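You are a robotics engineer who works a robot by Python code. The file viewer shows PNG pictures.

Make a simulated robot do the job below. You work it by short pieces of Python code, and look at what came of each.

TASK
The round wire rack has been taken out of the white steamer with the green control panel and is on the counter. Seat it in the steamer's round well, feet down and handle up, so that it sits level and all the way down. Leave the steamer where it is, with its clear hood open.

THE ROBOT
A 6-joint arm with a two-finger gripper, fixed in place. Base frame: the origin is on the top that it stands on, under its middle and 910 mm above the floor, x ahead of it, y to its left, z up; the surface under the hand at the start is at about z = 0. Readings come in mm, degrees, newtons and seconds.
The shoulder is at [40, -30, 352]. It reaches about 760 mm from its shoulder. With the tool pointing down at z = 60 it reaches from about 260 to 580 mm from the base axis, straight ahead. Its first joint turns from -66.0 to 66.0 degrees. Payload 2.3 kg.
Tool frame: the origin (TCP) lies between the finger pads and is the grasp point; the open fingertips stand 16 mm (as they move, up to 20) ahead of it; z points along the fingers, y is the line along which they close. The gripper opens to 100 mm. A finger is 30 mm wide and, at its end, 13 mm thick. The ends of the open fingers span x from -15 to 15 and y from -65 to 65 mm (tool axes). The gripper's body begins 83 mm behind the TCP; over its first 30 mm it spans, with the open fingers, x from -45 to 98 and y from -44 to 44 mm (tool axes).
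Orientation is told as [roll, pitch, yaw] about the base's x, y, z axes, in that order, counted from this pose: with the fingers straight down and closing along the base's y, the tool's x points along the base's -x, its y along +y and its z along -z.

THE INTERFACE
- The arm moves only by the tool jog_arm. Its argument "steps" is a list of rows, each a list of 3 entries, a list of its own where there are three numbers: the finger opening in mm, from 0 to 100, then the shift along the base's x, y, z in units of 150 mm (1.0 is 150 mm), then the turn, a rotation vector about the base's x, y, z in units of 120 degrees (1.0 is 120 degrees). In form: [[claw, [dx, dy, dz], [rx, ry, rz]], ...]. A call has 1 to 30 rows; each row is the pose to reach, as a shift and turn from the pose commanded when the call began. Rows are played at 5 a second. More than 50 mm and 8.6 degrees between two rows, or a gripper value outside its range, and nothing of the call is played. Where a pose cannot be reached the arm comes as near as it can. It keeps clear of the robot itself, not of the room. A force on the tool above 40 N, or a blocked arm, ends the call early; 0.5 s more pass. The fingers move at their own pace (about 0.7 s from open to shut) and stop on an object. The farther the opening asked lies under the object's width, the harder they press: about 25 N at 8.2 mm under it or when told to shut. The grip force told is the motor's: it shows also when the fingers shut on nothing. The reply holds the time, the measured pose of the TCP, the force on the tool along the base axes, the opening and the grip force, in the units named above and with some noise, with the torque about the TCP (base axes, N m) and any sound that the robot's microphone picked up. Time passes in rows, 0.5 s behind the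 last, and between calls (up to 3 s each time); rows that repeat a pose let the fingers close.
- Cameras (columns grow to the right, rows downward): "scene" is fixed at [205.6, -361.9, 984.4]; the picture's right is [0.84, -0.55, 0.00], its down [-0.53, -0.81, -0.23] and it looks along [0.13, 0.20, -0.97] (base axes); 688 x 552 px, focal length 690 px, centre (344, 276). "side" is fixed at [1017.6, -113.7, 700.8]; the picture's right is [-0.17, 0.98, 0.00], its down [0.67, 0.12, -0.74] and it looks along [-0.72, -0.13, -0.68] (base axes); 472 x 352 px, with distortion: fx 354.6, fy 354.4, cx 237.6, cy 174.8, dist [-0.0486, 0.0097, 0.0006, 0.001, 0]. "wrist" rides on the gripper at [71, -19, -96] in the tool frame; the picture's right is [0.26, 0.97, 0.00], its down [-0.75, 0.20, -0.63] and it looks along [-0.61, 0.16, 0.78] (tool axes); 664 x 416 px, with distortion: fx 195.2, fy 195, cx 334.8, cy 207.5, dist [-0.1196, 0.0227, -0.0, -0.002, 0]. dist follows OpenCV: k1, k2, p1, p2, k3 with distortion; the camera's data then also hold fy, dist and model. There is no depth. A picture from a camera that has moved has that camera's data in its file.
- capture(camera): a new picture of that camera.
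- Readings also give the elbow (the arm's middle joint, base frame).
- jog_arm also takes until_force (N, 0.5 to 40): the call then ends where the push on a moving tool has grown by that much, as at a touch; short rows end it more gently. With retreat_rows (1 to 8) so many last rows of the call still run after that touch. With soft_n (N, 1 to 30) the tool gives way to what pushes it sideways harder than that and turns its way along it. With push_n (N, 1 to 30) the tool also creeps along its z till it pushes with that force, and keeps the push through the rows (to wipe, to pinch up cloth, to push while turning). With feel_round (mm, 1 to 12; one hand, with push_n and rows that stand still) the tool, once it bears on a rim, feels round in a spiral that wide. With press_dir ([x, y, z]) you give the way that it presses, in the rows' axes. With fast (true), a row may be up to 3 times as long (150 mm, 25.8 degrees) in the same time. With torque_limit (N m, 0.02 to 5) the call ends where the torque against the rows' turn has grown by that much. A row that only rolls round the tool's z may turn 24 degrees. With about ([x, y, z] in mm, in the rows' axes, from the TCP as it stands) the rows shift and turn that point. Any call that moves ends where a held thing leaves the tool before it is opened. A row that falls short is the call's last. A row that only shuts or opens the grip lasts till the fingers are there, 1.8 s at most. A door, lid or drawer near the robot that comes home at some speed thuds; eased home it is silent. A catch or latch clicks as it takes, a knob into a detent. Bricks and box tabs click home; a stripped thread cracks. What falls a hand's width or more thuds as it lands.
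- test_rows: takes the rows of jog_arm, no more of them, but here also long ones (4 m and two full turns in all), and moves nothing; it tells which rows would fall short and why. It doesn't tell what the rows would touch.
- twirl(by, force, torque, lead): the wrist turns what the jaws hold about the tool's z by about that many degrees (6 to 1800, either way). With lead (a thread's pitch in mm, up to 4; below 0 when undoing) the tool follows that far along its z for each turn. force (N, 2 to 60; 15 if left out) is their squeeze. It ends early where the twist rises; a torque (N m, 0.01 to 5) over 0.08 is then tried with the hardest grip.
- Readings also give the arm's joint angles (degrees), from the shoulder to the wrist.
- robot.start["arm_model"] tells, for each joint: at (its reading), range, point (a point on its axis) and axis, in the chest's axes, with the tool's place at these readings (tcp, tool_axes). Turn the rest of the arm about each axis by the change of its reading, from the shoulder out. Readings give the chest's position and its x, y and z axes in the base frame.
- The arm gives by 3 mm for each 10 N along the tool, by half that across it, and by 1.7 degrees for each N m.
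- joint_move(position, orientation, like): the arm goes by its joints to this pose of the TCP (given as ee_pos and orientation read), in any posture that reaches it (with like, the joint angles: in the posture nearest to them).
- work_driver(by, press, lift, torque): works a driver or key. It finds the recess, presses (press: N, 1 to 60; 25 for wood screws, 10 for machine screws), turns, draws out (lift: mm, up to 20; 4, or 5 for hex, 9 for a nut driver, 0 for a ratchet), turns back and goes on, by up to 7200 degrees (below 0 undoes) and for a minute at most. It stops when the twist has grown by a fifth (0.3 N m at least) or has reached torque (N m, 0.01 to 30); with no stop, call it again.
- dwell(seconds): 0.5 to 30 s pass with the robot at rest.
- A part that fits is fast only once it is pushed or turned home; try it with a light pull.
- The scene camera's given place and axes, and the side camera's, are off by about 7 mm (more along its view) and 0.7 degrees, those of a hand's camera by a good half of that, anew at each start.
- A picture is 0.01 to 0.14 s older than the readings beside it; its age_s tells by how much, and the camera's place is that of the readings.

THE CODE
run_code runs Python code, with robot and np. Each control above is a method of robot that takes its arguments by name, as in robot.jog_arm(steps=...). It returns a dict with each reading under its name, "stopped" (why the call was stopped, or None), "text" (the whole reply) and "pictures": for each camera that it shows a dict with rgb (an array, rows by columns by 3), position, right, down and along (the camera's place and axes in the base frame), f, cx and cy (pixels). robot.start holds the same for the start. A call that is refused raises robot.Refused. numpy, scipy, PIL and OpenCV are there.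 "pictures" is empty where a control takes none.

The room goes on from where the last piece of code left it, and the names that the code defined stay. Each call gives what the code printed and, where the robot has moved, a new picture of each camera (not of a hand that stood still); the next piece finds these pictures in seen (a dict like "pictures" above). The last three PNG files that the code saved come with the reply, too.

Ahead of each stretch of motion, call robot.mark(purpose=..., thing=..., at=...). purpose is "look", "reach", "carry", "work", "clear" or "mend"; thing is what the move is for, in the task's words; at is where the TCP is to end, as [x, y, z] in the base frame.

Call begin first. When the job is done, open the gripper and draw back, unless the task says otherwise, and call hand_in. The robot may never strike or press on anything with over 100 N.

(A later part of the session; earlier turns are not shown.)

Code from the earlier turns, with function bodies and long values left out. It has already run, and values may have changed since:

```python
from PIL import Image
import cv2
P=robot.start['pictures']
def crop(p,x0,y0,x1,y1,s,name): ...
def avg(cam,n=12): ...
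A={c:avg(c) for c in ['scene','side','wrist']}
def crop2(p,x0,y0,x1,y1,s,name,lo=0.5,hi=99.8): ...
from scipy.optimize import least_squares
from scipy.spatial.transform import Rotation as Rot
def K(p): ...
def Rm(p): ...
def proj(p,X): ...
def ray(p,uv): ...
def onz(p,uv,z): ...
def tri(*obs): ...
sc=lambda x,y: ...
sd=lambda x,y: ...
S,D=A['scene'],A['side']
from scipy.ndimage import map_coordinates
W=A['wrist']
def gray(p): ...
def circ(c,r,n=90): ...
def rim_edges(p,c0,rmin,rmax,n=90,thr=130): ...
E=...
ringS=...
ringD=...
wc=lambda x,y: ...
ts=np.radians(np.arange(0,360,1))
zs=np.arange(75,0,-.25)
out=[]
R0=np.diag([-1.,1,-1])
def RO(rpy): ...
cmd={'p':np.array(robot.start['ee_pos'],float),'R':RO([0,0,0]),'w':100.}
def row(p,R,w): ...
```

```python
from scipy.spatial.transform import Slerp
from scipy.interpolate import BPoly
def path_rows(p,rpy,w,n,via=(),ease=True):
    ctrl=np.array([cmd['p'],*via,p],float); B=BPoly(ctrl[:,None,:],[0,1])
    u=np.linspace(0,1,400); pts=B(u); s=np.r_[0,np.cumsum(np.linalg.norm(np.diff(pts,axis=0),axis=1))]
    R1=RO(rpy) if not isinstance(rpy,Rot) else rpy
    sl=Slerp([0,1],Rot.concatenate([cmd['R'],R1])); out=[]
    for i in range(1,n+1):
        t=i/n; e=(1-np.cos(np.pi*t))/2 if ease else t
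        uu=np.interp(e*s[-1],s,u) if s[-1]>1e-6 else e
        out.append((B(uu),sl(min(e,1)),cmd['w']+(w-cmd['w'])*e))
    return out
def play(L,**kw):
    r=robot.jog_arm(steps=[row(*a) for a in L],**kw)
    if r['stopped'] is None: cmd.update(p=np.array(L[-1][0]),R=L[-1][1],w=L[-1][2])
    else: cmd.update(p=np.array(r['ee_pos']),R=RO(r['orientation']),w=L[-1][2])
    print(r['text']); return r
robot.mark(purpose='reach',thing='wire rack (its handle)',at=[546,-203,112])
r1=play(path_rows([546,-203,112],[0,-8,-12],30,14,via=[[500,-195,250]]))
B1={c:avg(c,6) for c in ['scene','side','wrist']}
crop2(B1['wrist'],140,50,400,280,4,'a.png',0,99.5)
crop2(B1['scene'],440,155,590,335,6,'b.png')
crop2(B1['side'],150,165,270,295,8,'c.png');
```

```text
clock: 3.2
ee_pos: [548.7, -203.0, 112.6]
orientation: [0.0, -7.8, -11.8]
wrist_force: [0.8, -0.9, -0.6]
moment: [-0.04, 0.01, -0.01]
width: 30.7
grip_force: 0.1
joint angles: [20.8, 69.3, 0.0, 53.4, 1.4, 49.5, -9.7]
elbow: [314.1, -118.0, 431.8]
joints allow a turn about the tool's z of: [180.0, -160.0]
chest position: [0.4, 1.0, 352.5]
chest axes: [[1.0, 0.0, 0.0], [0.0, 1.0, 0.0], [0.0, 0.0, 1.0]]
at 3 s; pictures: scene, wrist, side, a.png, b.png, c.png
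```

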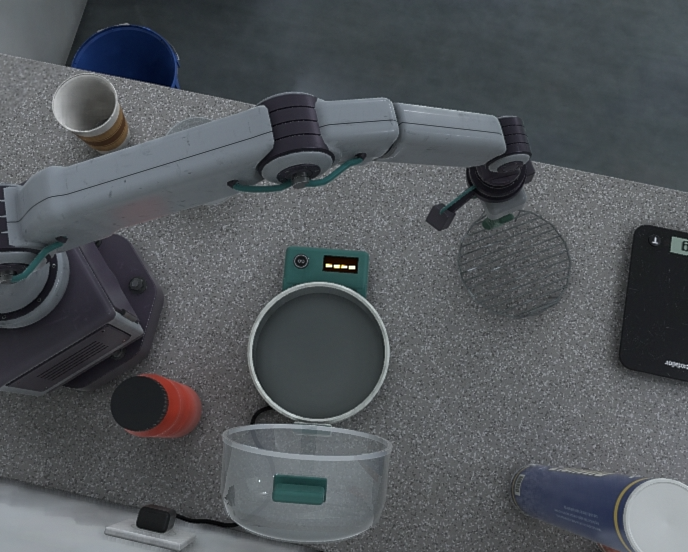

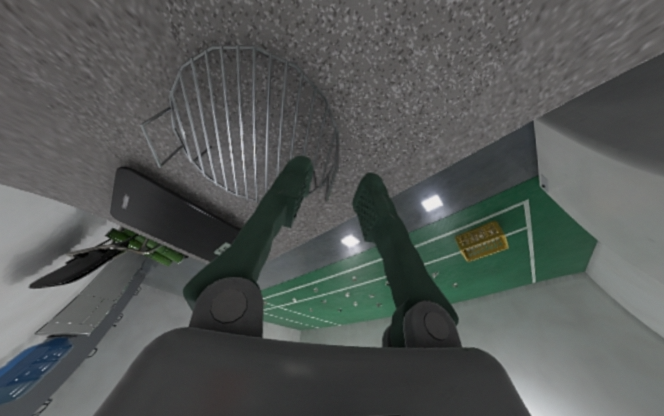

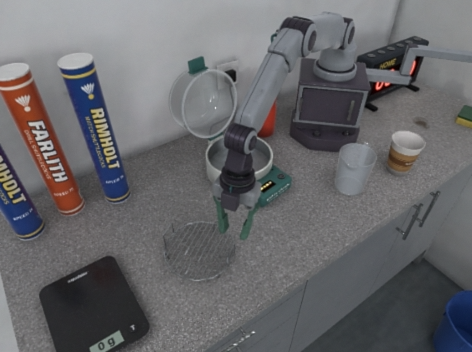

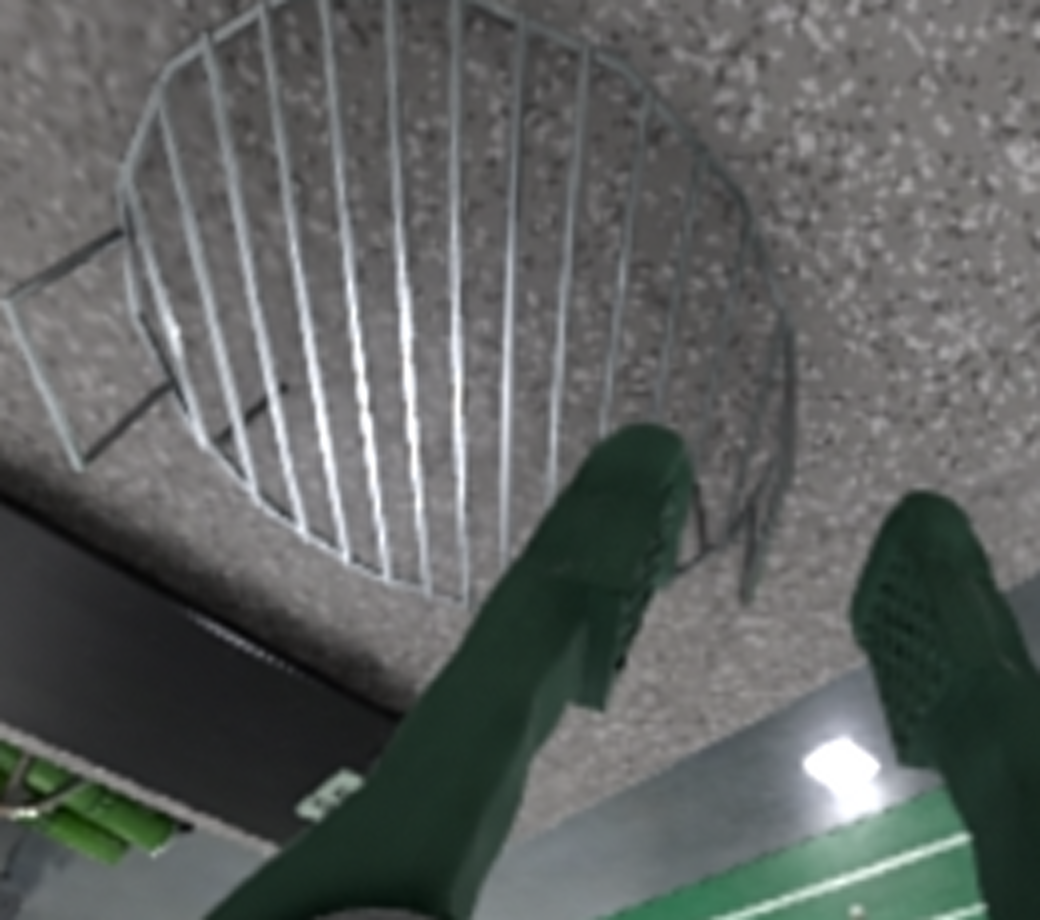

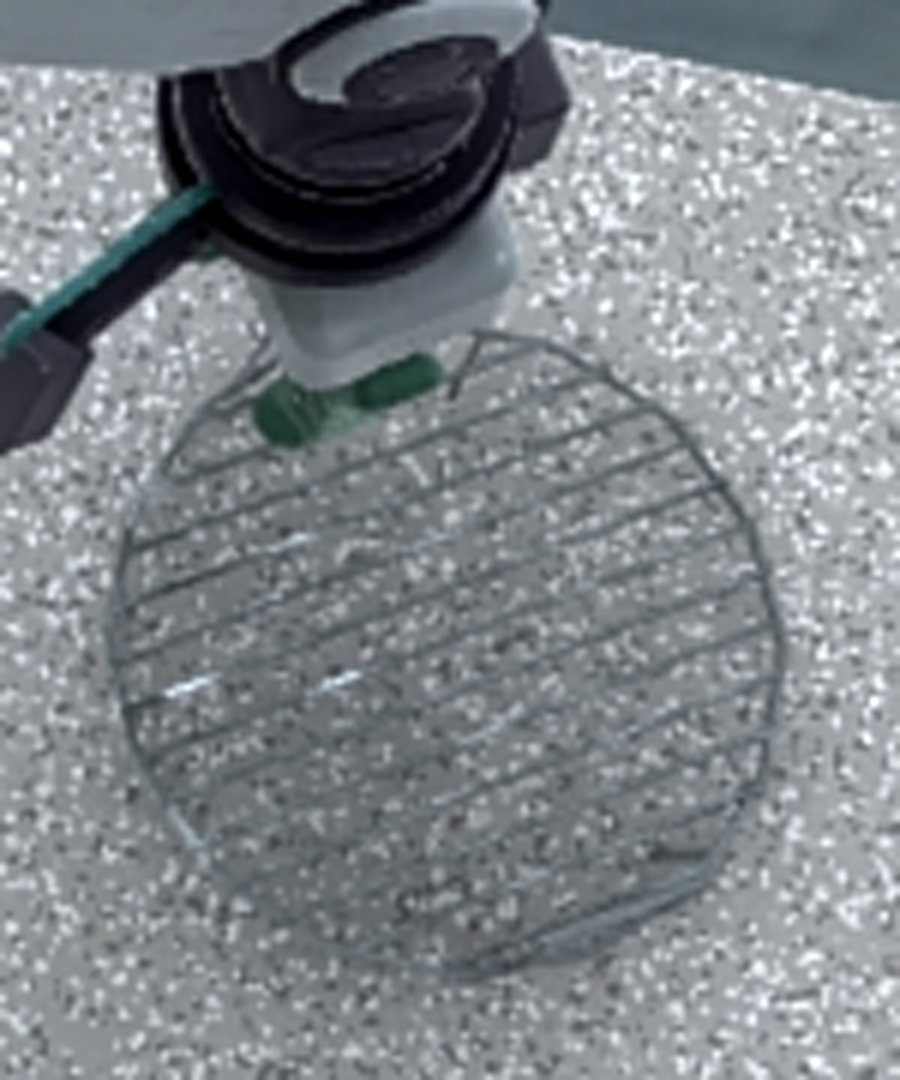

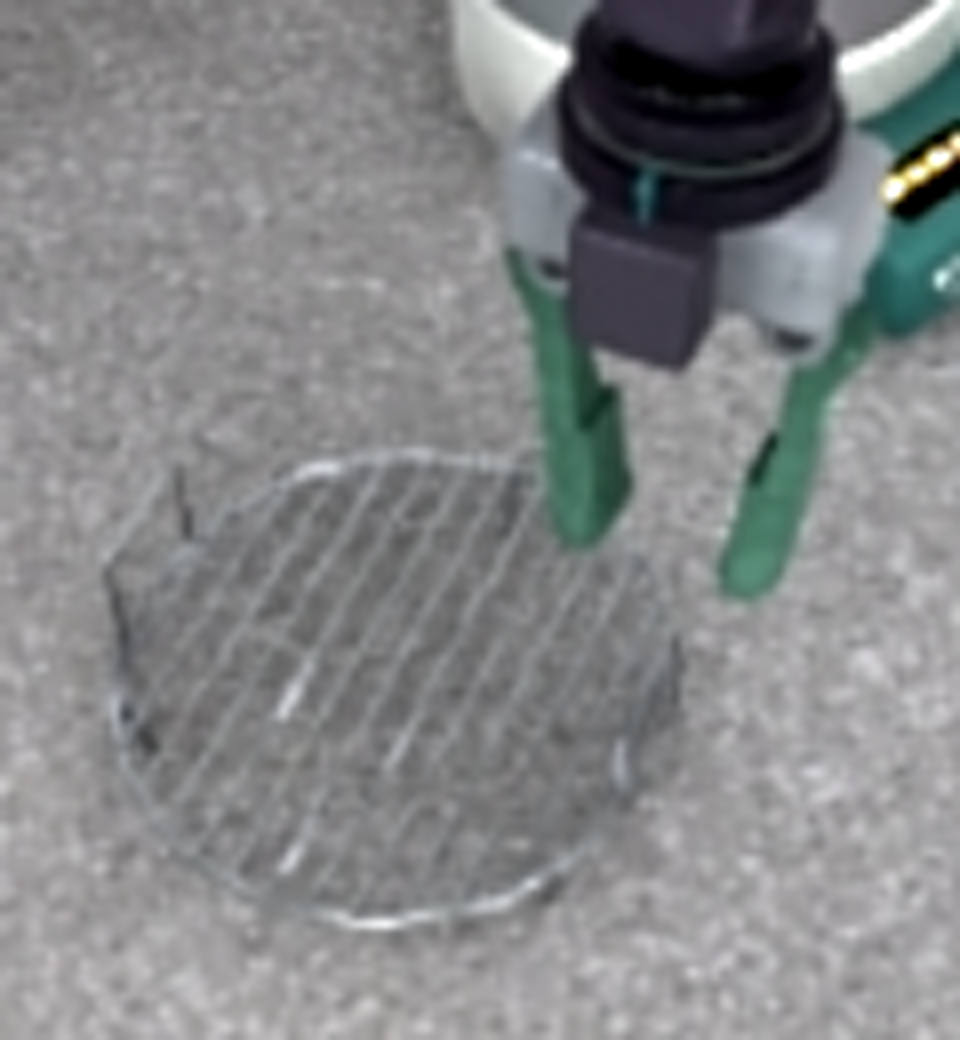

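```python
W1=B1['wrist']
print({k:v for k,v in W1.items() if k not in('rgb','f32')})
crop2(W1,130,30,260,200,6,'a.png',0,99.5)
crop2(W1,270,100,400,245,7,'b.png',0,96)
def ortho(p,x0,x1,y0,y1,z,res=1.):
    xs=np.arange(x0,x1,res); ys=np.arange(y1,y0,-res); X,Y=np.meshgrid(xs,ys)
    uv=proj(p,np.c_[X.ravel(),Y.ravel(),np.full(X.size,z)])
    return map_coordinates(gray(p),[uv[:,1],uv[:,0]],order=3).reshape(X.shape).astype(np.float32)
oS=ortho(S,330,700,-420,-20,0); oW=ortho(W1,330,700,-420,-20,0); oD=ortho(D,330,700,-420,-20,0); oW0=ortho(W,330,700,-420,-20,0)
Image.fromarray(np.clip((np.vstack([np.hstack([oS,oW]),np.hstack([oD,oW0])])-50)*2.5,0,255).astype(np.uint8)).save('c.png')
```

```text
{'position': array([ 462.6, -204.8,  196.3]), 'right': array([-0.05,  1.  , -0.04]), 'down': array([0.69, 0.06, 0.73]), 'along': array([ 0.73,  0.01, -0.69]), 'f': 195.2, 'cx': 334.8, 'cy': 207.5, 'fy': 195.0, 'dist': array([-0.12,  0.02, -0.  , -0.  ,  0.  ]), 'model': 'radial', 'age_s': 0.039}
at 3 s; pictures: a.png, b.png, c.png
```

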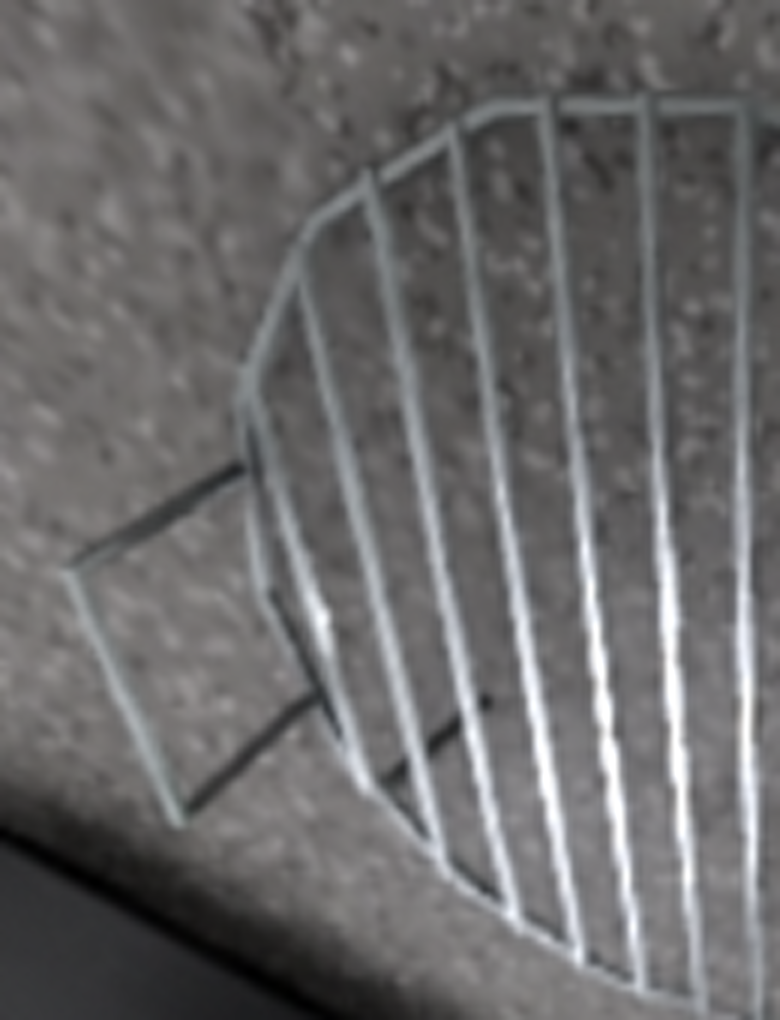

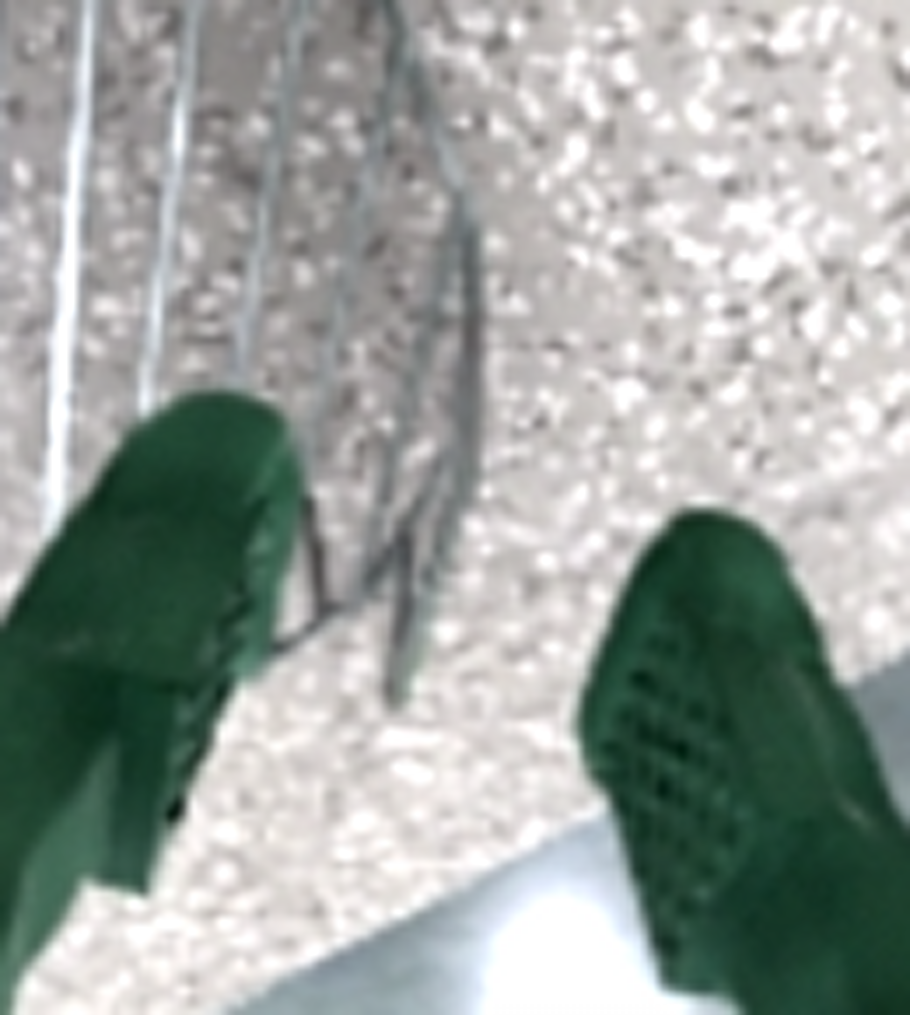

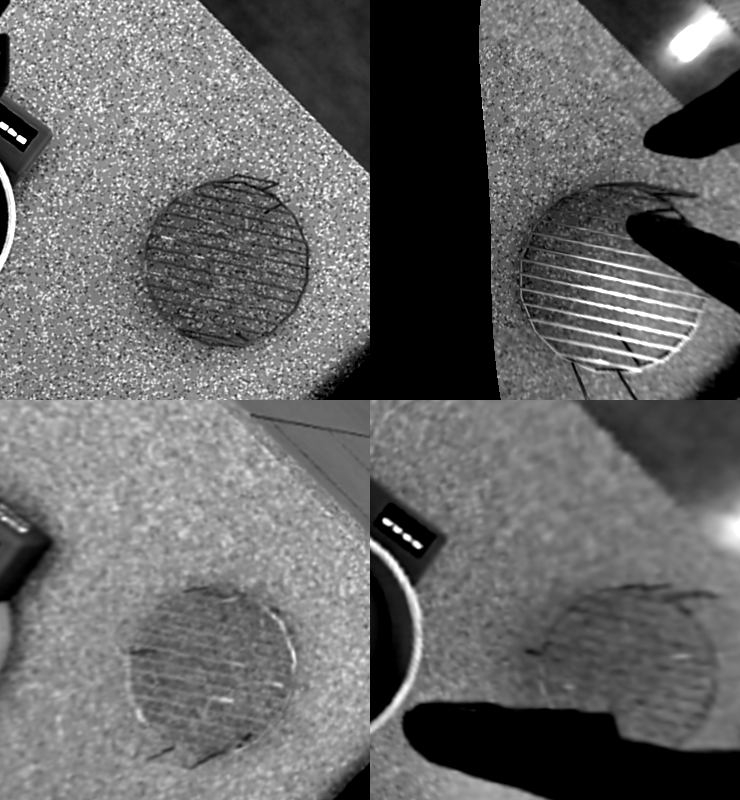

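```python
def hp(a,s1,s2=6): return cv2.GaussianBlur(a,(0,0),s1)-cv2.GaussianBlur(a,(0,0),s2)
def matches(pa,pb,x0,x1,y0,y1,s1=1.2,h=20,sr=25,step=25,thr=.45):
    a=hp(ortho(pa,x0,x1,y0,y1,0),s1); b0=ortho(pb,x0,x1,y0,y1,0); b=hp(b0,s1); out=[]
    for i in range(h+sr,a.shape[0]-h-sr,step):
        for j in range(h+sr,a.shape[1]-h-sr,step):
            raw=cv2.GaussianBlur(b0[i-h-5:i+h+6,j-h-5:j+h+6],(0,0),2)
            if raw.min()<60 or raw.max()-raw.min()>45: continue
            if np.hypot(x0+j-557,y1-i+285)<120: continue
            m=cv2.matchTemplate(a[i-h-sr:i+h+sr+1,j-h-sr:j+h+sr+1],b[i-h:i+h+1,j-h:j+h+1],cv2.TM_CCOEFF_NORMED)
            k,l=np.unravel_index(m.argmax(),m.shape)
            if m.max()<thr or min(k,l)<1 or max(k,l)>=2*sr: continue
            dl=.5*(m[k,l-1]-m[k,l+1])/(m[k,l-1]-2*m[k,l]+m[k,l+1]); dk=.5*(m[k-1,l]-m[k+1,l])/(m[k-1,l]-2*m[k,l]+m[k+1,l])
            Xb=np.array([x0+j,y1-i,0.]); Xa=Xb+[l+dl-sr,-(k+dk-sr),0]
            out.append((proj(pa,Xa)[0],proj(pb,Xb)[0],Xb,Xa-Xb,m.max()))
    d=np.array([o[3] for o in out]); med=np.median(d,0)
    out=[o for o in out if np.linalg.norm(o[3]-med)<7]
    print(len(d),len(out),med,np.std([o[3] for o in out],0),np.mean([o[4] for o in out]))
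    return out
S1=B1['scene']
mW1=matches(S,W1,410,750,-460,50)
mD=matches(S,D,150,850,-620,100,s1=1.8)
mW0=matches(S1,W,100,560,-500,100,s1=1.5,h=16,step=20)
```

```text
23 23 [-10.49  -0.95   0.  ] [0.4  0.47 0.  ] 0.9212929
250 229 [-15.43  -1.65   0.  ] [1.53 1.29 0.  ] 0.82594585
196 171 [-8.24  1.69  0.  ] [0.97 0.68 0.  ] 0.78081596
at 3 s; pictures: none, as the robot has not moved
```

```python
def adj(p,e):
    q=dict(p); M=Rm(p); q['position']=p['position']+M.T@e[:3]
    M2=Rot.from_rotvec(np.radians(e[3:6])).as_matrix()@M
    q['right'],q['down'],q['along']=M2; return q
wa=lambda x,y:(130+(x+.5)/6-.5,30+(y+.5)/6-.5)
wb=lambda x,y:(270+(x+.5)/7-.5,100+(y+.5)/7-.5)
w4=lambda x,y:(140+(x+.5)/4-.5,50+(y+.5)/4-.5)
def rack_local(g):
    R,zr,hw,hy,zh,hyt,rf=g
    d={f'v{i}':[R*np.cos(i*np.pi/8),R*np.sin(i*np.pi/8),zr] for i in range(16)}
    for n,sy in [('1',1),('2',-1)]:
        for m,sx in [('n',-1),('f',1)]:
            d['t'+n+m]=[sx*hw,sy*hyt,zh]; d['b'+n+m]=[sx*hw,sy*hy,zr]
    for i,a in enumerate([60,-60,180]): d[f'f{i}']=[rf*np.cos(np.radians(a)),rf*np.sin(np.radians(a)),1.2]
    return {k:np.array(v) for k,v in d.items()}
obsW1={'t2n':wa(70,572),'t2f':wa(180,822),'b2n':wa(246,465),'b2f':wa(320,692),'v12':wa(265,595),'v11':wa(246,390),'v10':wa(315,222),'v9':wa(487,107),'v8':wa(742,105),'v13':wa(365,785),'f1':wa(490,700),'t1f':wb(395,700),'v4':wb(470,215),'v7':w4(622,65),'v6':w4(745,205)}
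obsW1['v5']=obsW1.pop('v4')
obsS={'t1n':sc(310,185),'t1f':sc(492,115),'f0':sc(528,250),'f1':sc(765,787)}
obsD={'t2n':sd(220,182),'t2f':sd(135,315),'t1n':sd(843,398),'t1f':sd(778,520),'f1':sd(190,540),'f2':sd(635,262)}
ES1=rim_edges(S1,(318,352),58,78)
def rays(p,UV):
    n=cv2.undistortPointsIter(np.array(UV,float)[:,None,:],K(p),np.array(p.get('dist',np.zeros(5)),float),None,None,(3,100,1e-9))[:,0]
    return np.c_[n,np.ones(len(n))]@Rm(p)
def onzs(p,UV,z):
    d=rays(p,UV); return p['position']+d*((z-p['position'][2])/d[:,2])[:,None]
def unpack(x): return dict(eS=x[0:6],eD=x[6:12],eW=x[12:18],e0=x[18:24],e1=x[24:30],rk=x[30:33],g=x[33:40],well=x[40:44])
def res(x,verbose=False):
    u=unpack(x); s=adj(S,u['eS']); d=adj(D,u['eD']); w0=adj(W,u['eW']+u['e0']); w1=adj(W1,u['eW']+u['e1'])
    r=[u['eS']/[4,4,7,.45,.45,.45],u['eD']/[4,4,7,.45,.45,.45],u['eW']/[2.3,2.3,3.5,.25,.25,.25],u['e0']/[.4,.4,.4,.08,.08,.08],u['e1']/[.4,.4,.4,.08,.08,.08]]
    for m,c,sg in [(mW1,w1,.4),(mD,d,.7),(mW0,w0,.7)]:
        X=onzs(s,[o[0] for o in m],0); e=proj(c,X)-np.array([o[1] for o in m]); r.append(e.ravel()/sg)
        if verbose: print('tex',e.std())
    L=rack_local(u['g']); Rz=RO([0,0,u['rk'][2]])
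    for c,ob in [(w1,obsW1),(s,obsS),(d,obsD)]:
        for k,uv in ob.items():
            e=proj(c,Rz.apply(L[k])+[*u['rk'][:2],0])[0]-uv; r.append(e/.6)
            if verbose: print(k,e)
    for c,pts in [(s,ringS),(d,ringD)]:
        X=onzs(c,pts,u['g'][1]); r.append((np.hypot(*(X[:,:2]-u['rk'][:2]).T)-u['g'][0]*.987)/1.2)
    for c,pts,sg in [(s,ES1[0],1.),(d,E['side'][0],2.5),(w0,E['wrist'][0],1.2)]:
        X=onzs(c,pts,u['well'][2]); e=np.hypot(*(X[:,:2]-u['well'][:2]).T)-u['well'][3]; r.append(e/sg)
        if verbose: print('rim',e.mean(),e.std())
    return np.concatenate(r)
x0=np.r_[np.zeros(30),555,-285,-12,81,20,20,77,52,77,78,248,-245,70,88]
f=least_squares(res,x0,loss='soft_l1'); U=unpack(f.x); res(f.x,True)
sdv=unpack(np.sqrt(np.diag(np.linalg.inv(f.jac.T@f.jac))))
for k in U: print(k,U[k],sdv[k])
```

```text
tex 0.11750594495904282
tex 0.1132650031302558
tex 0.2837101635140232
t2n [0.17 0.02]
t2f [ 0.34 -0.19]
b2n [0.17 0.52]
b2f [-0.48  1.07]
v12 [-0.05 -1.3 ]
v11 [-0.25  1.5 ]
v10 [ 0.32 -0.15]
v9 [ 1.28 -0.02]
v8 [ 0.37 -0.15]
v13 [-2.67 -5.28]
f1 [0.14 1.55]
t1f [-0.08 -0.02]
v7 [-0.22  0.25]
v6 [-1.56 -2.87]
v5 [0.42 1.96]
t1n [ 0.08 -0.39]
t1f [ 0.04 -0.3 ]
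f0 [-1.54 -0.09]
f1 [ 1.  -0.2]
t2n [-0.09 -0.29]
t2f [-0.31 -0.58]
t1n [ 0.3  -2.03]
t1f [-0.15  0.23]
f1 [0.23 1.27]
f2 [-0.22  1.94]
rim 0.14660186582622667 0.7985602170905834
rim 0.11156781240432628 3.1976460274145686
rim 0.02497337844240082 0.31632094478781925
eS [ 2.04 -4.89 -4.3  -0.11 -0.34  0.38] [2.4  2.72 2.23 0.11 0.11 0.13]
eD [-1.88 -1.23 -0.68 -0.07 -0.15 -0.06] [2.57 2.03 2.53 0.08 0.12 0.1 ]
eW [ 0.15  1.11 -1.43  0.26 -0.2  -0.01] [1.92 1.64 1.75 0.12 0.12 0.12]
e0 [ 0.03 -0.18  0.17 -0.02 -0.04 -0.02] [0.39 0.42 0.43 0.08 0.08 0.07]
e1 [-0.02  0.23 -0.19  0.04  0.02  0.02] [0.38 0.43 0.44 0.08 0.07 0.07]
rk [ 558.23 -283.56  -11.19] [2.22 1.92 0.21]
g [80.89 29.88 20.2  77.62 66.11 78.02 73.15] [0.28 0.48 0.29 0.62 0.58 0.4  0.61]
well [ 250.67 -244.51   69.46   88.81] [2.33 1.99 0.39 0.21]
at 3 s; pictures: none, as the robot has not moved
```

```python
for k in ['v13','v6','v5']: obsW1.pop(k,None)
obsD.pop('t1n',None)
f=least_squares(res,f.x,loss='soft_l1'); U=unpack(f.x)
for k in U: print(k,U[k])
def rack_segs(g):
    L=rack_local(g); s=[(L[f'v{i}'],L[f'v{(i+1)%16}']) for i in range(16)]
    for n in '12': s+=[(L['b'+n+'n'],L['t'+n+'n']),(L['t'+n+'n'],L['t'+n+'f']),(L['t'+n+'f'],L['b'+n+'f'])]
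    for i in range(3):
        a=L[f'f{i}']; b=a*g[0]/g[6]; b[2]=g[1]; s.append((a,b))
    return s
def overlay(p,lines,box,s,name,hi=99.5,col=(255,0,0)):
    a=crop2(p,*box,s,None,0,hi).copy()
    for X in lines:
        uv=(proj(p,X)+.5-box[:2])*s-.5
        for u in uv: cv2.circle(a,(int(round(u[0])),int(round(u[1]))),1,col,-1)
    if name: Image.fromarray(a).save(name)
    return a
def rack_lines(Rr,t,g): return [Rr.apply(np.linspace(a,b,7))+t for a,b in rack_segs(g)]
Rk=RO([0,0,U['rk'][2]]); tk=np.array([*U['rk'][:2],0])
ln=rack_lines(Rk,tk,U['g'])
overlay(adj(W1,U['eW']+U['e1']),ln,(130,20,400,230),4,'a.png')
overlay(adj(S,U['eS']),ln,(440,185,590,335),7,'b.png')
overlay(adj(D,U['eD']),ln,(150,205,250,295),10,'c.png')
L=rack_local(U['g'])
for k in ['t1n','t1f','b1n']: print(k,Rk.apply(L[k])+tk)
```

```text
eS [ 2.01 -4.89 -4.31 -0.11 -0.34  0.37]
eD [-1.96 -1.18 -0.66 -0.08 -0.15 -0.06]
eW [ 0.18  1.11 -1.45  0.26 -0.19 -0.01]
e0 [ 0.03 -0.19  0.17 -0.02 -0.04 -0.02]
e1 [-0.02  0.24 -0.19  0.04  0.02  0.02]
rk [ 558.14 -283.6   -11.19]
g [80.87 29.91 20.22 77.54 66.23 77.97 73.14]
well [ 250.64 -244.52   69.46   88.81]
t1n [ 553.44 -203.19   66.23]
t1f [ 593.11 -211.04   66.23]
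b1n [ 553.36 -203.61   29.91]
at 3 s; pictures: a.png, b.png, c.png
```

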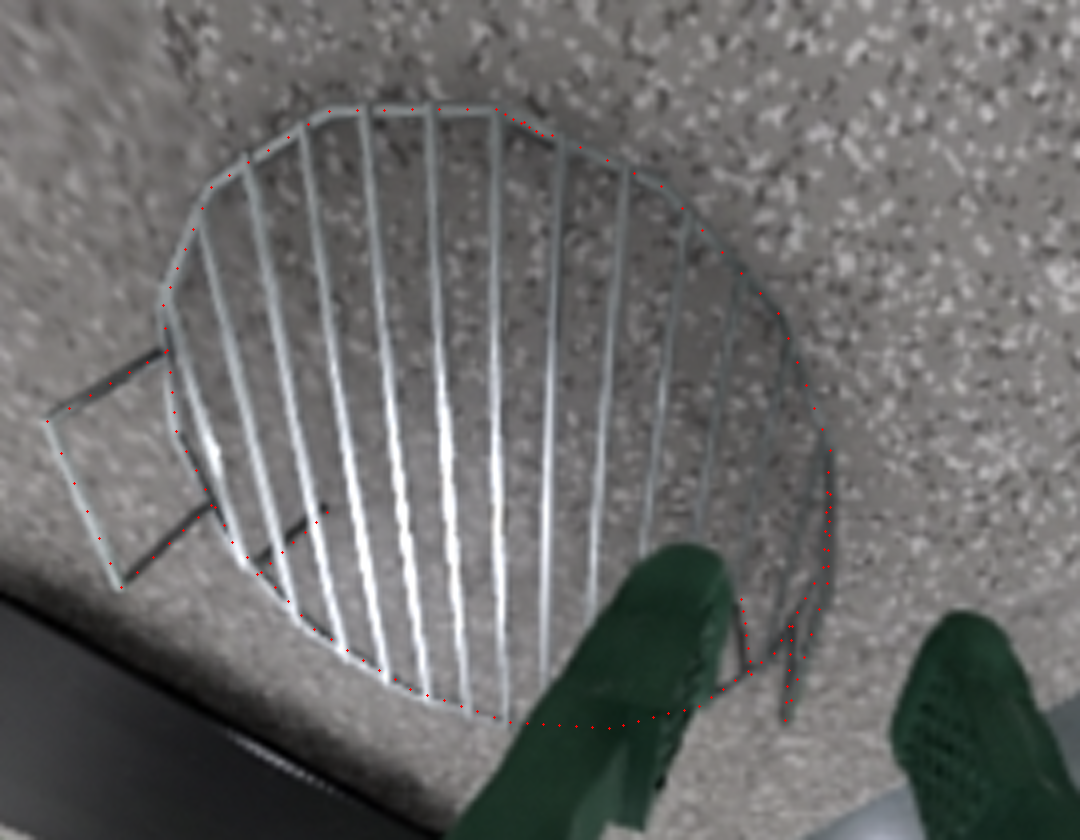

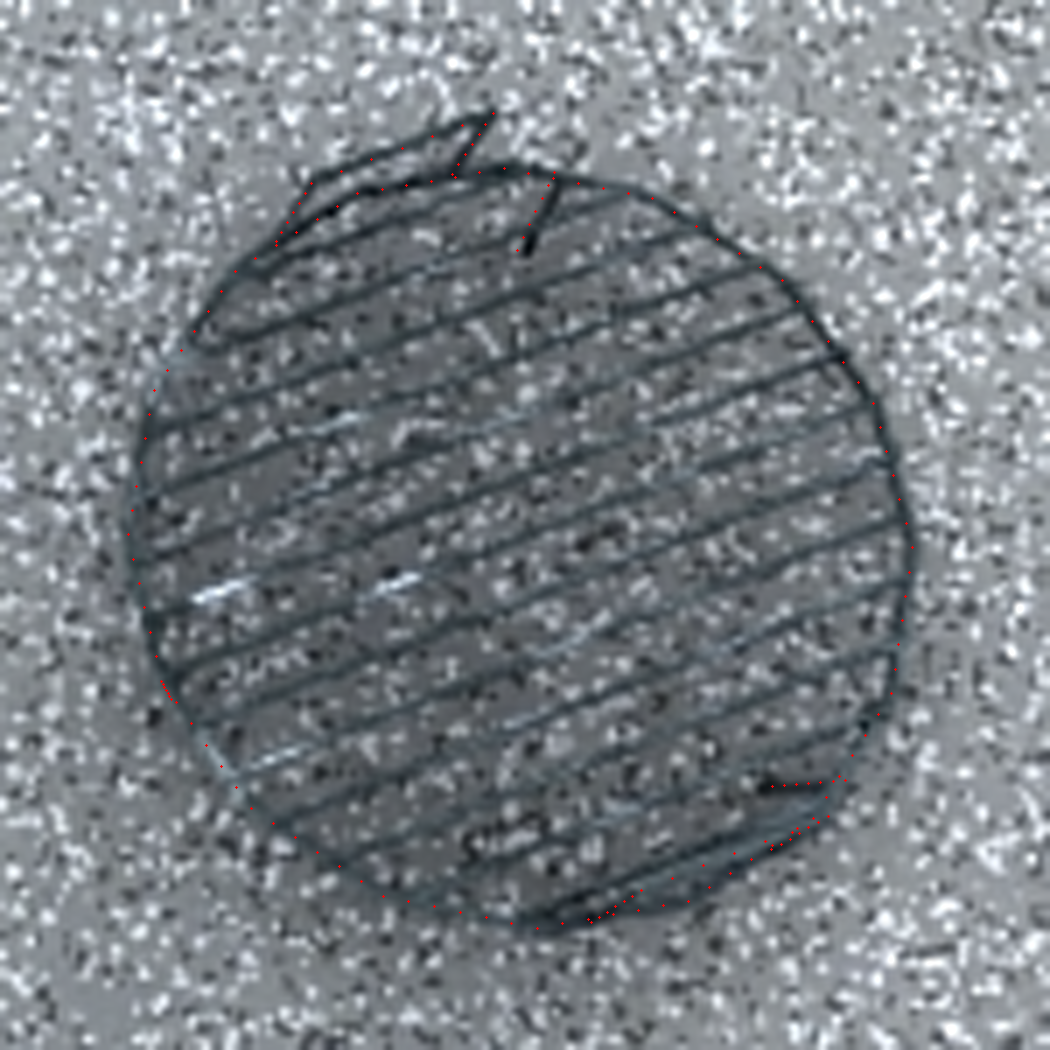

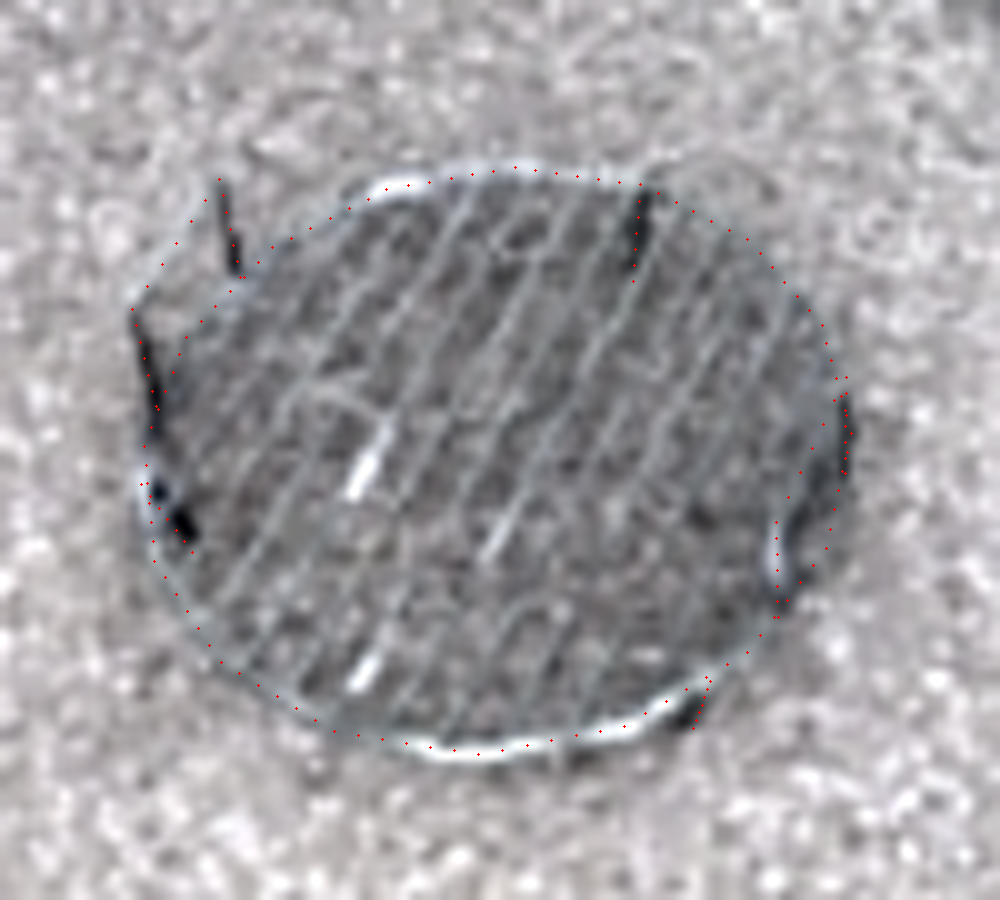

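```python
def toolcam(p,r):
    Rt=RO(r['orientation']).as_matrix()@R0; q=dict(p); q['position']=Rt.T@(p['position']-np.array(r['ee_pos']))
    for k in ['right','down','along']: q[k]=Rt.T@p[k]
    return q
def sideview(q,x,s=6,y0=-80,y1=80,z0=-95,z1=45,gain=4):
    ys=np.arange(y0,y1,1/s); zs=np.arange(z0,z1,1/s); Y,Z=np.meshgrid(ys,zs)
    uv=proj(q,np.c_[np.full(Y.size,x),Y.ravel(),Z.ravel()]).astype(np.float32)
    a=cv2.remap(q['f32'].astype(np.float32),uv[:,0].reshape(Y.shape),uv[:,1].reshape(Y.shape),cv2.INTER_CUBIC)
    a=np.clip(a*gain-40,0,255).astype(np.uint8)
    for y in range(y0,y1,10):
        for z in range(z0-z0%10,z1,10): cv2.circle(a,(int((y-y0)*s),int((z-z0)*s)),3 if(y==0 or z==0) else 1,(255,0,0),-1)
    return a
Image.fromarray(sideview(toolcam(adj(W,U['eW']),robot.start),15,gain=3)).save('a.png')
Image.fromarray(sideview(toolcam(adj(W1,U['eW']),r1),15,gain=3)).save('b.png')
```

```text
at 3 s; pictures: a.png, b.png
```

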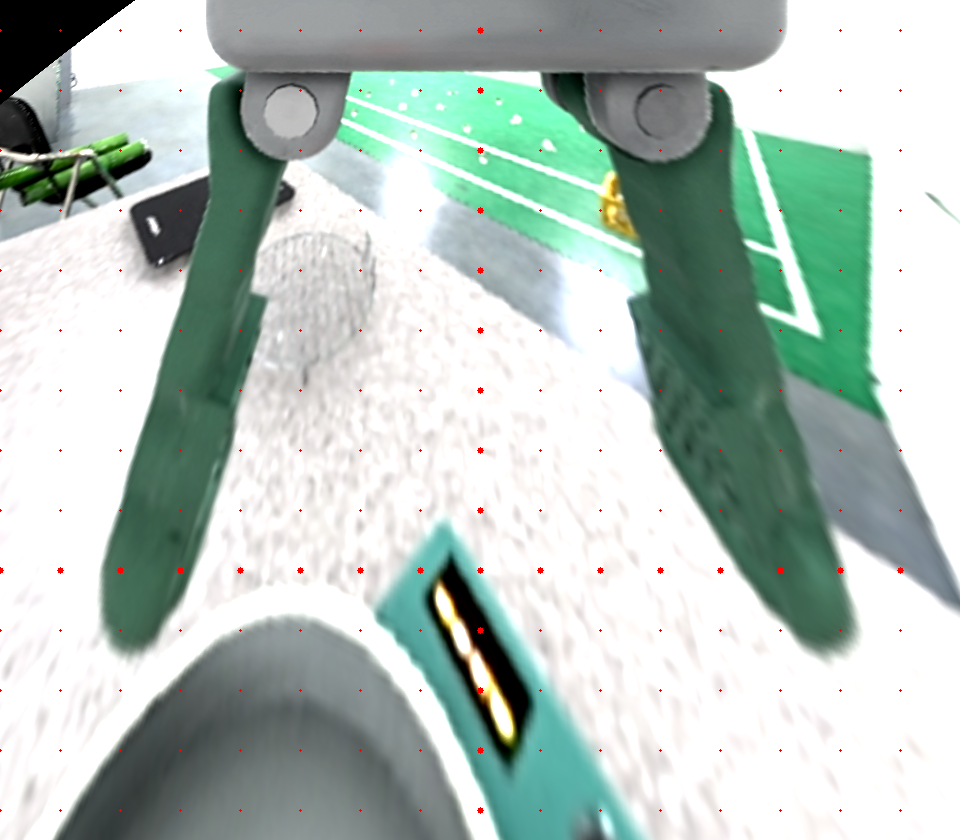

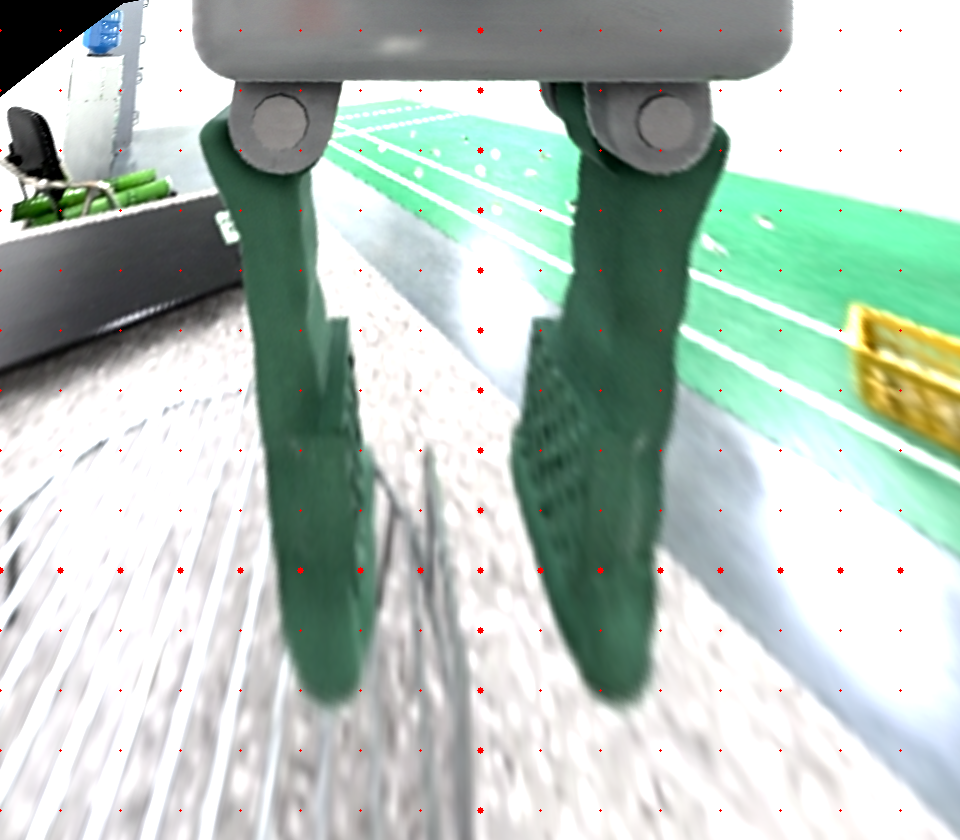

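```python
Mt=Rm(W)@(RO(robot.start['orientation']).as_matrix()@R0)   # camera axes in tool frame
Mt1=Rm(W1)@(RO(r1['orientation']).as_matrix()@R0); print(np.round(Mt,4).tolist(),np.round(Mt1,4).tolist())
Mt=Rot.from_matrix((Mt+Mt1)/2).as_matrix(); ct=np.array([71,-19,-96.])
def tcp_from_cam(p):
    Rt=Rm(p).T@Mt; return p['position']-Rt@ct,Rot.from_matrix(Rt@R0).as_euler('xyz',degrees=True)
print(tcp_from_cam(W),tcp_from_cam(P['wrist']),tcp_from_cam(W1),tcp_from_cam(r1['pictures']['wrist']))
for i in range(4): print(tcp_from_cam(robot.capture(camera='wrist')['pictures']['wrist']))
def tc(p):
    a,b=tcp_from_cam(p); return toolcam(adj(p,U['eW']),{'ee_pos':a,'orientation':b})
Image.fromarray(sideview(tc(W1),15,s=10,y0=-50,y1=50,z0=-90,z1=30,gain=4)).save('a.png')
leg=np.array([553.4,-203.3,54.2])
for pit in [-6,-7,-8]:
    og=[-18,pit,-11.2]; pg=leg-RO(og).apply(R0@[7,0,13]); print(pg,robot.test_rows(steps=[row(pg,RO(og),26),row(pg+[-10,0,60],RO(og),0),row([270,-160,160],RO([-18,pit,-25]),0),row([270,-160,92],RO([-18,pit,-25]),0)])['text'])
```

```text
[[0.2577, 0.9663, 0.0028], [-0.7497, 0.2018, -0.6302], [-0.6095, 0.1603, 0.7764]] [[0.2557, 0.9667, 0.0028], [-0.751, 0.2005, -0.6292], [-0.6088, 0.1588, 0.7773]]
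Traceback (most recent call last):
  File "code13", line 6, in <module>
    print(tcp_from_cam(W),tcp_from_cam(P['wrist']),tcp_from_cam(W1),tcp_from_cam(r1['pictures']['wrist']))
                                                                                 ~~~~~~~~~~~~~~^^^^^^^^^
KeyError: 'wrist'
at 3 s; pictures: none, as the robot has not moved
```

```python
print(tcp_from_cam(W),tcp_from_cam(P['wrist']),tcp_from_cam(W1))
for i in range(4): print(tcp_from_cam(robot.capture(camera='wrist')['pictures']['wrist']))
def tc(p):
    a,b=tcp_from_cam(p); return toolcam(adj(p,U['eW']),{'ee_pos':a,'orientation':b})
Image.fromarray(sideview(tc(W1),15,s=9,y0=-50,y1=50,z0=-90,z1=30,gain=4)).save('a.png')
leg=np.array([553.4,-203.3,54.2])
for pit in [-6,-7,-8]:
    og=[-18,pit,-11.2]; pg=leg-RO(og).apply(R0@[7,0,13]); print(pg,robot.test_rows(steps=[row(pg,RO(og),26),row(pg+[-10,0,60],RO(og),0),row([270,-160,160],RO([-18,pit,-25]),0),row([270,-160,92],RO([-18,pit,-25]),0)])['text'])
```

```text
(array([ 250.87, -186.81,  277.12]), array([0.01, 0.06, 0.06])) (array([ 250.87, -186.81,  277.12]), array([0.01, 0.06, 0.06])) (array([ 548.05, -203.33,  110.76]), array([ -0.  ,  -7.76, -11.86]))
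(array([ 548.05, -203.33,  110.76]), array([ -0.  ,  -7.76, -11.86]))
(array([ 548.05, -203.33,  110.76]), array([ -0.  ,  -7.76, -11.86]))
(array([ 548.05, -203.33,  110.76]), array([ -0.  ,  -7.76, -11.86]))
(array([ 548.05, -203.33,  110.76]), array([ -0.  ,  -7.76, -11.86]))
[ 559.74 -200.46   67.23] every row is in reach
[ 559.52 -200.42   67.32] every row is in reach
[ 559.29 -200.37   67.42] every row is in reach
at 3 s; pictures: scene, wrist, side, a.png
```

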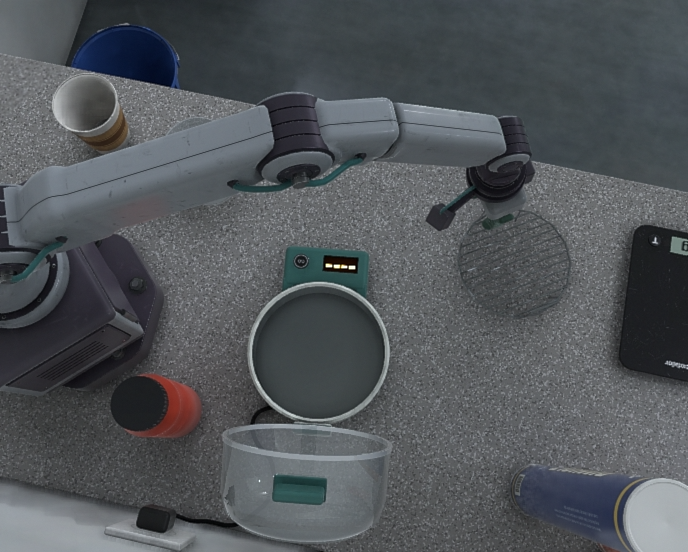

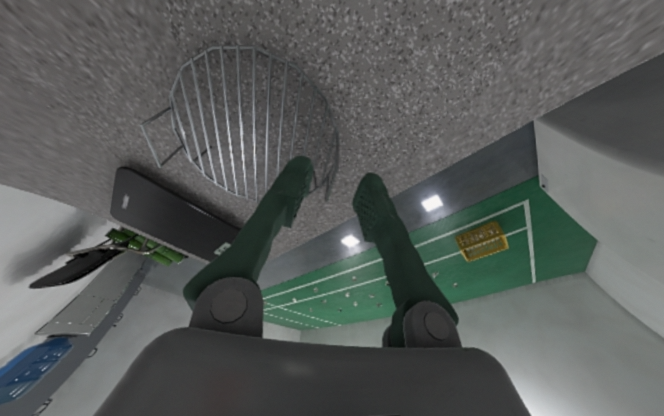

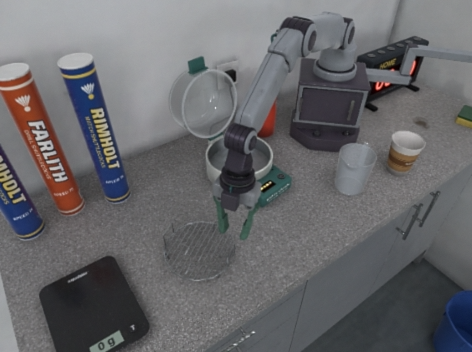

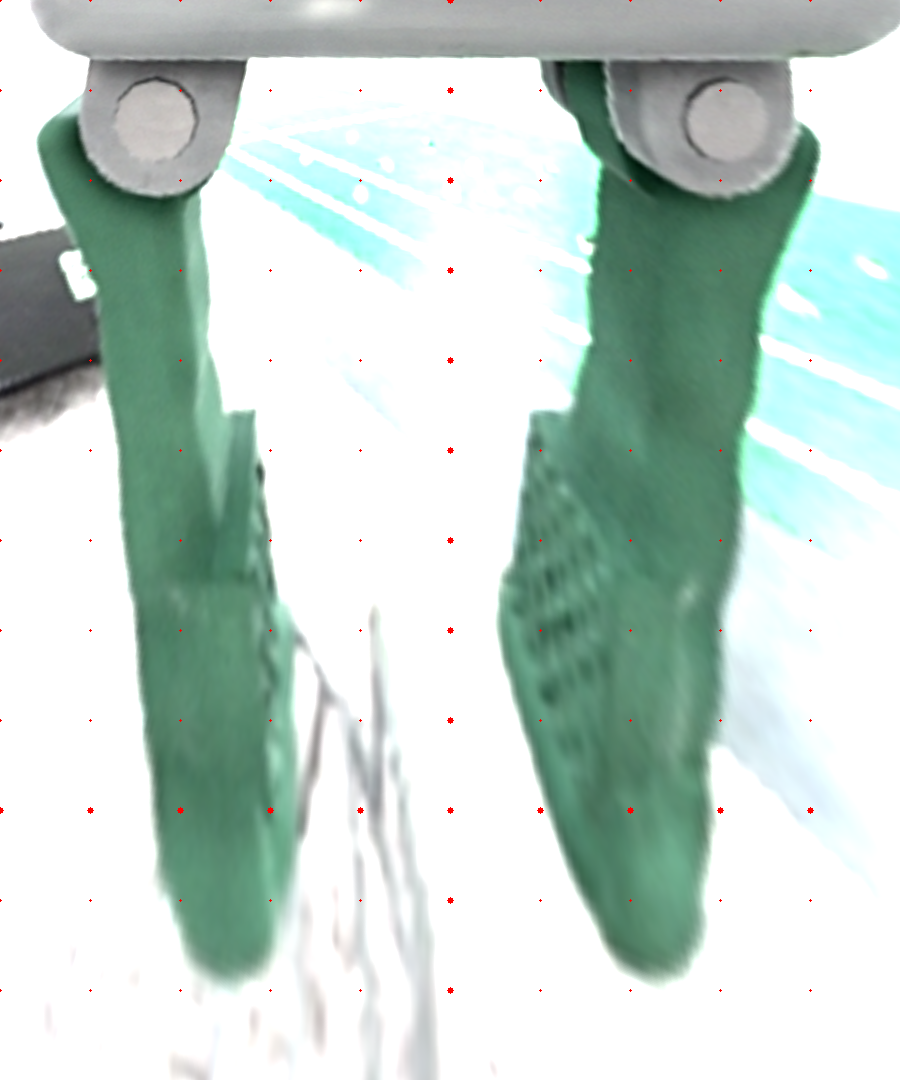

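```python
og=[-16,-7.2,-11.3]; pg=leg-RO(og).apply(R0@[7,0,13])+[-1.8,1.1,0.8]; print(pg)
robot.mark(purpose='reach',thing='wire rack (its handle)',at=[float(v) for v in pg])
r2=play(path_rows(pg,og,22,7,via=[[556,-200,92]]))
B2={c:avg(c,6) for c in ['scene','side','wrist']}; W2=B2['wrist']
a,b=tcp_from_cam(W2); print(a,b)
Rt=RO(b).as_matrix()@R0
for k in ['t1n','t1f','b1n']: print(k,Rt.T@(Rk.apply(L[k])+tk-a))
overlay(adj(W2,U['eW']),ln,(110,30,420,280),3,'a.png')
Image.fromarray(sideview(tc(W2),7,s=9,y0=-50,y1=50,z0=-60,z1=50,gain=2.5)).save('b.png')
overlay(adj(B2['side'],U['eD']),ln,(150,185,280,295),8,'c.png');
```

```text
[ 557.58 -199.74   68.28]
clock: 5.0
ee_pos: [559.2, -199.8, 67.4]
orientation: [-16.0, -7.1, -11.5]
wrist_force: [-0.5, 0.3, 0.8]
moment: [-0.01, 0.0, 0.03]
width: 23.7
grip_force: 0.0
joint angles: [14.1, 78.9, 0.0, 44.8, -20.5, 50.3, 10.7]
elbow: [337.8, -84.7, 387.1]
joints allow a turn about the tool's z of: [160.0, -180.0]
chest position: [0.4, 1.0, 352.5]
chest axes: [[1.0, 0.0, 0.0], [0.0, 1.0, 0.0], [0.0, 0.0, 1.0]]
[ 559.8  -198.51   65.77] [-15.81  -7.02 -11.41]
t1n [ 5.22 -5.93  0.52]
t1f [-34.92  -4.43   5.24]
b1n [ 9.65  3.48 35.32]
at 5 s; pictures: scene, wrist, side, a.png, b.png, c.png
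```

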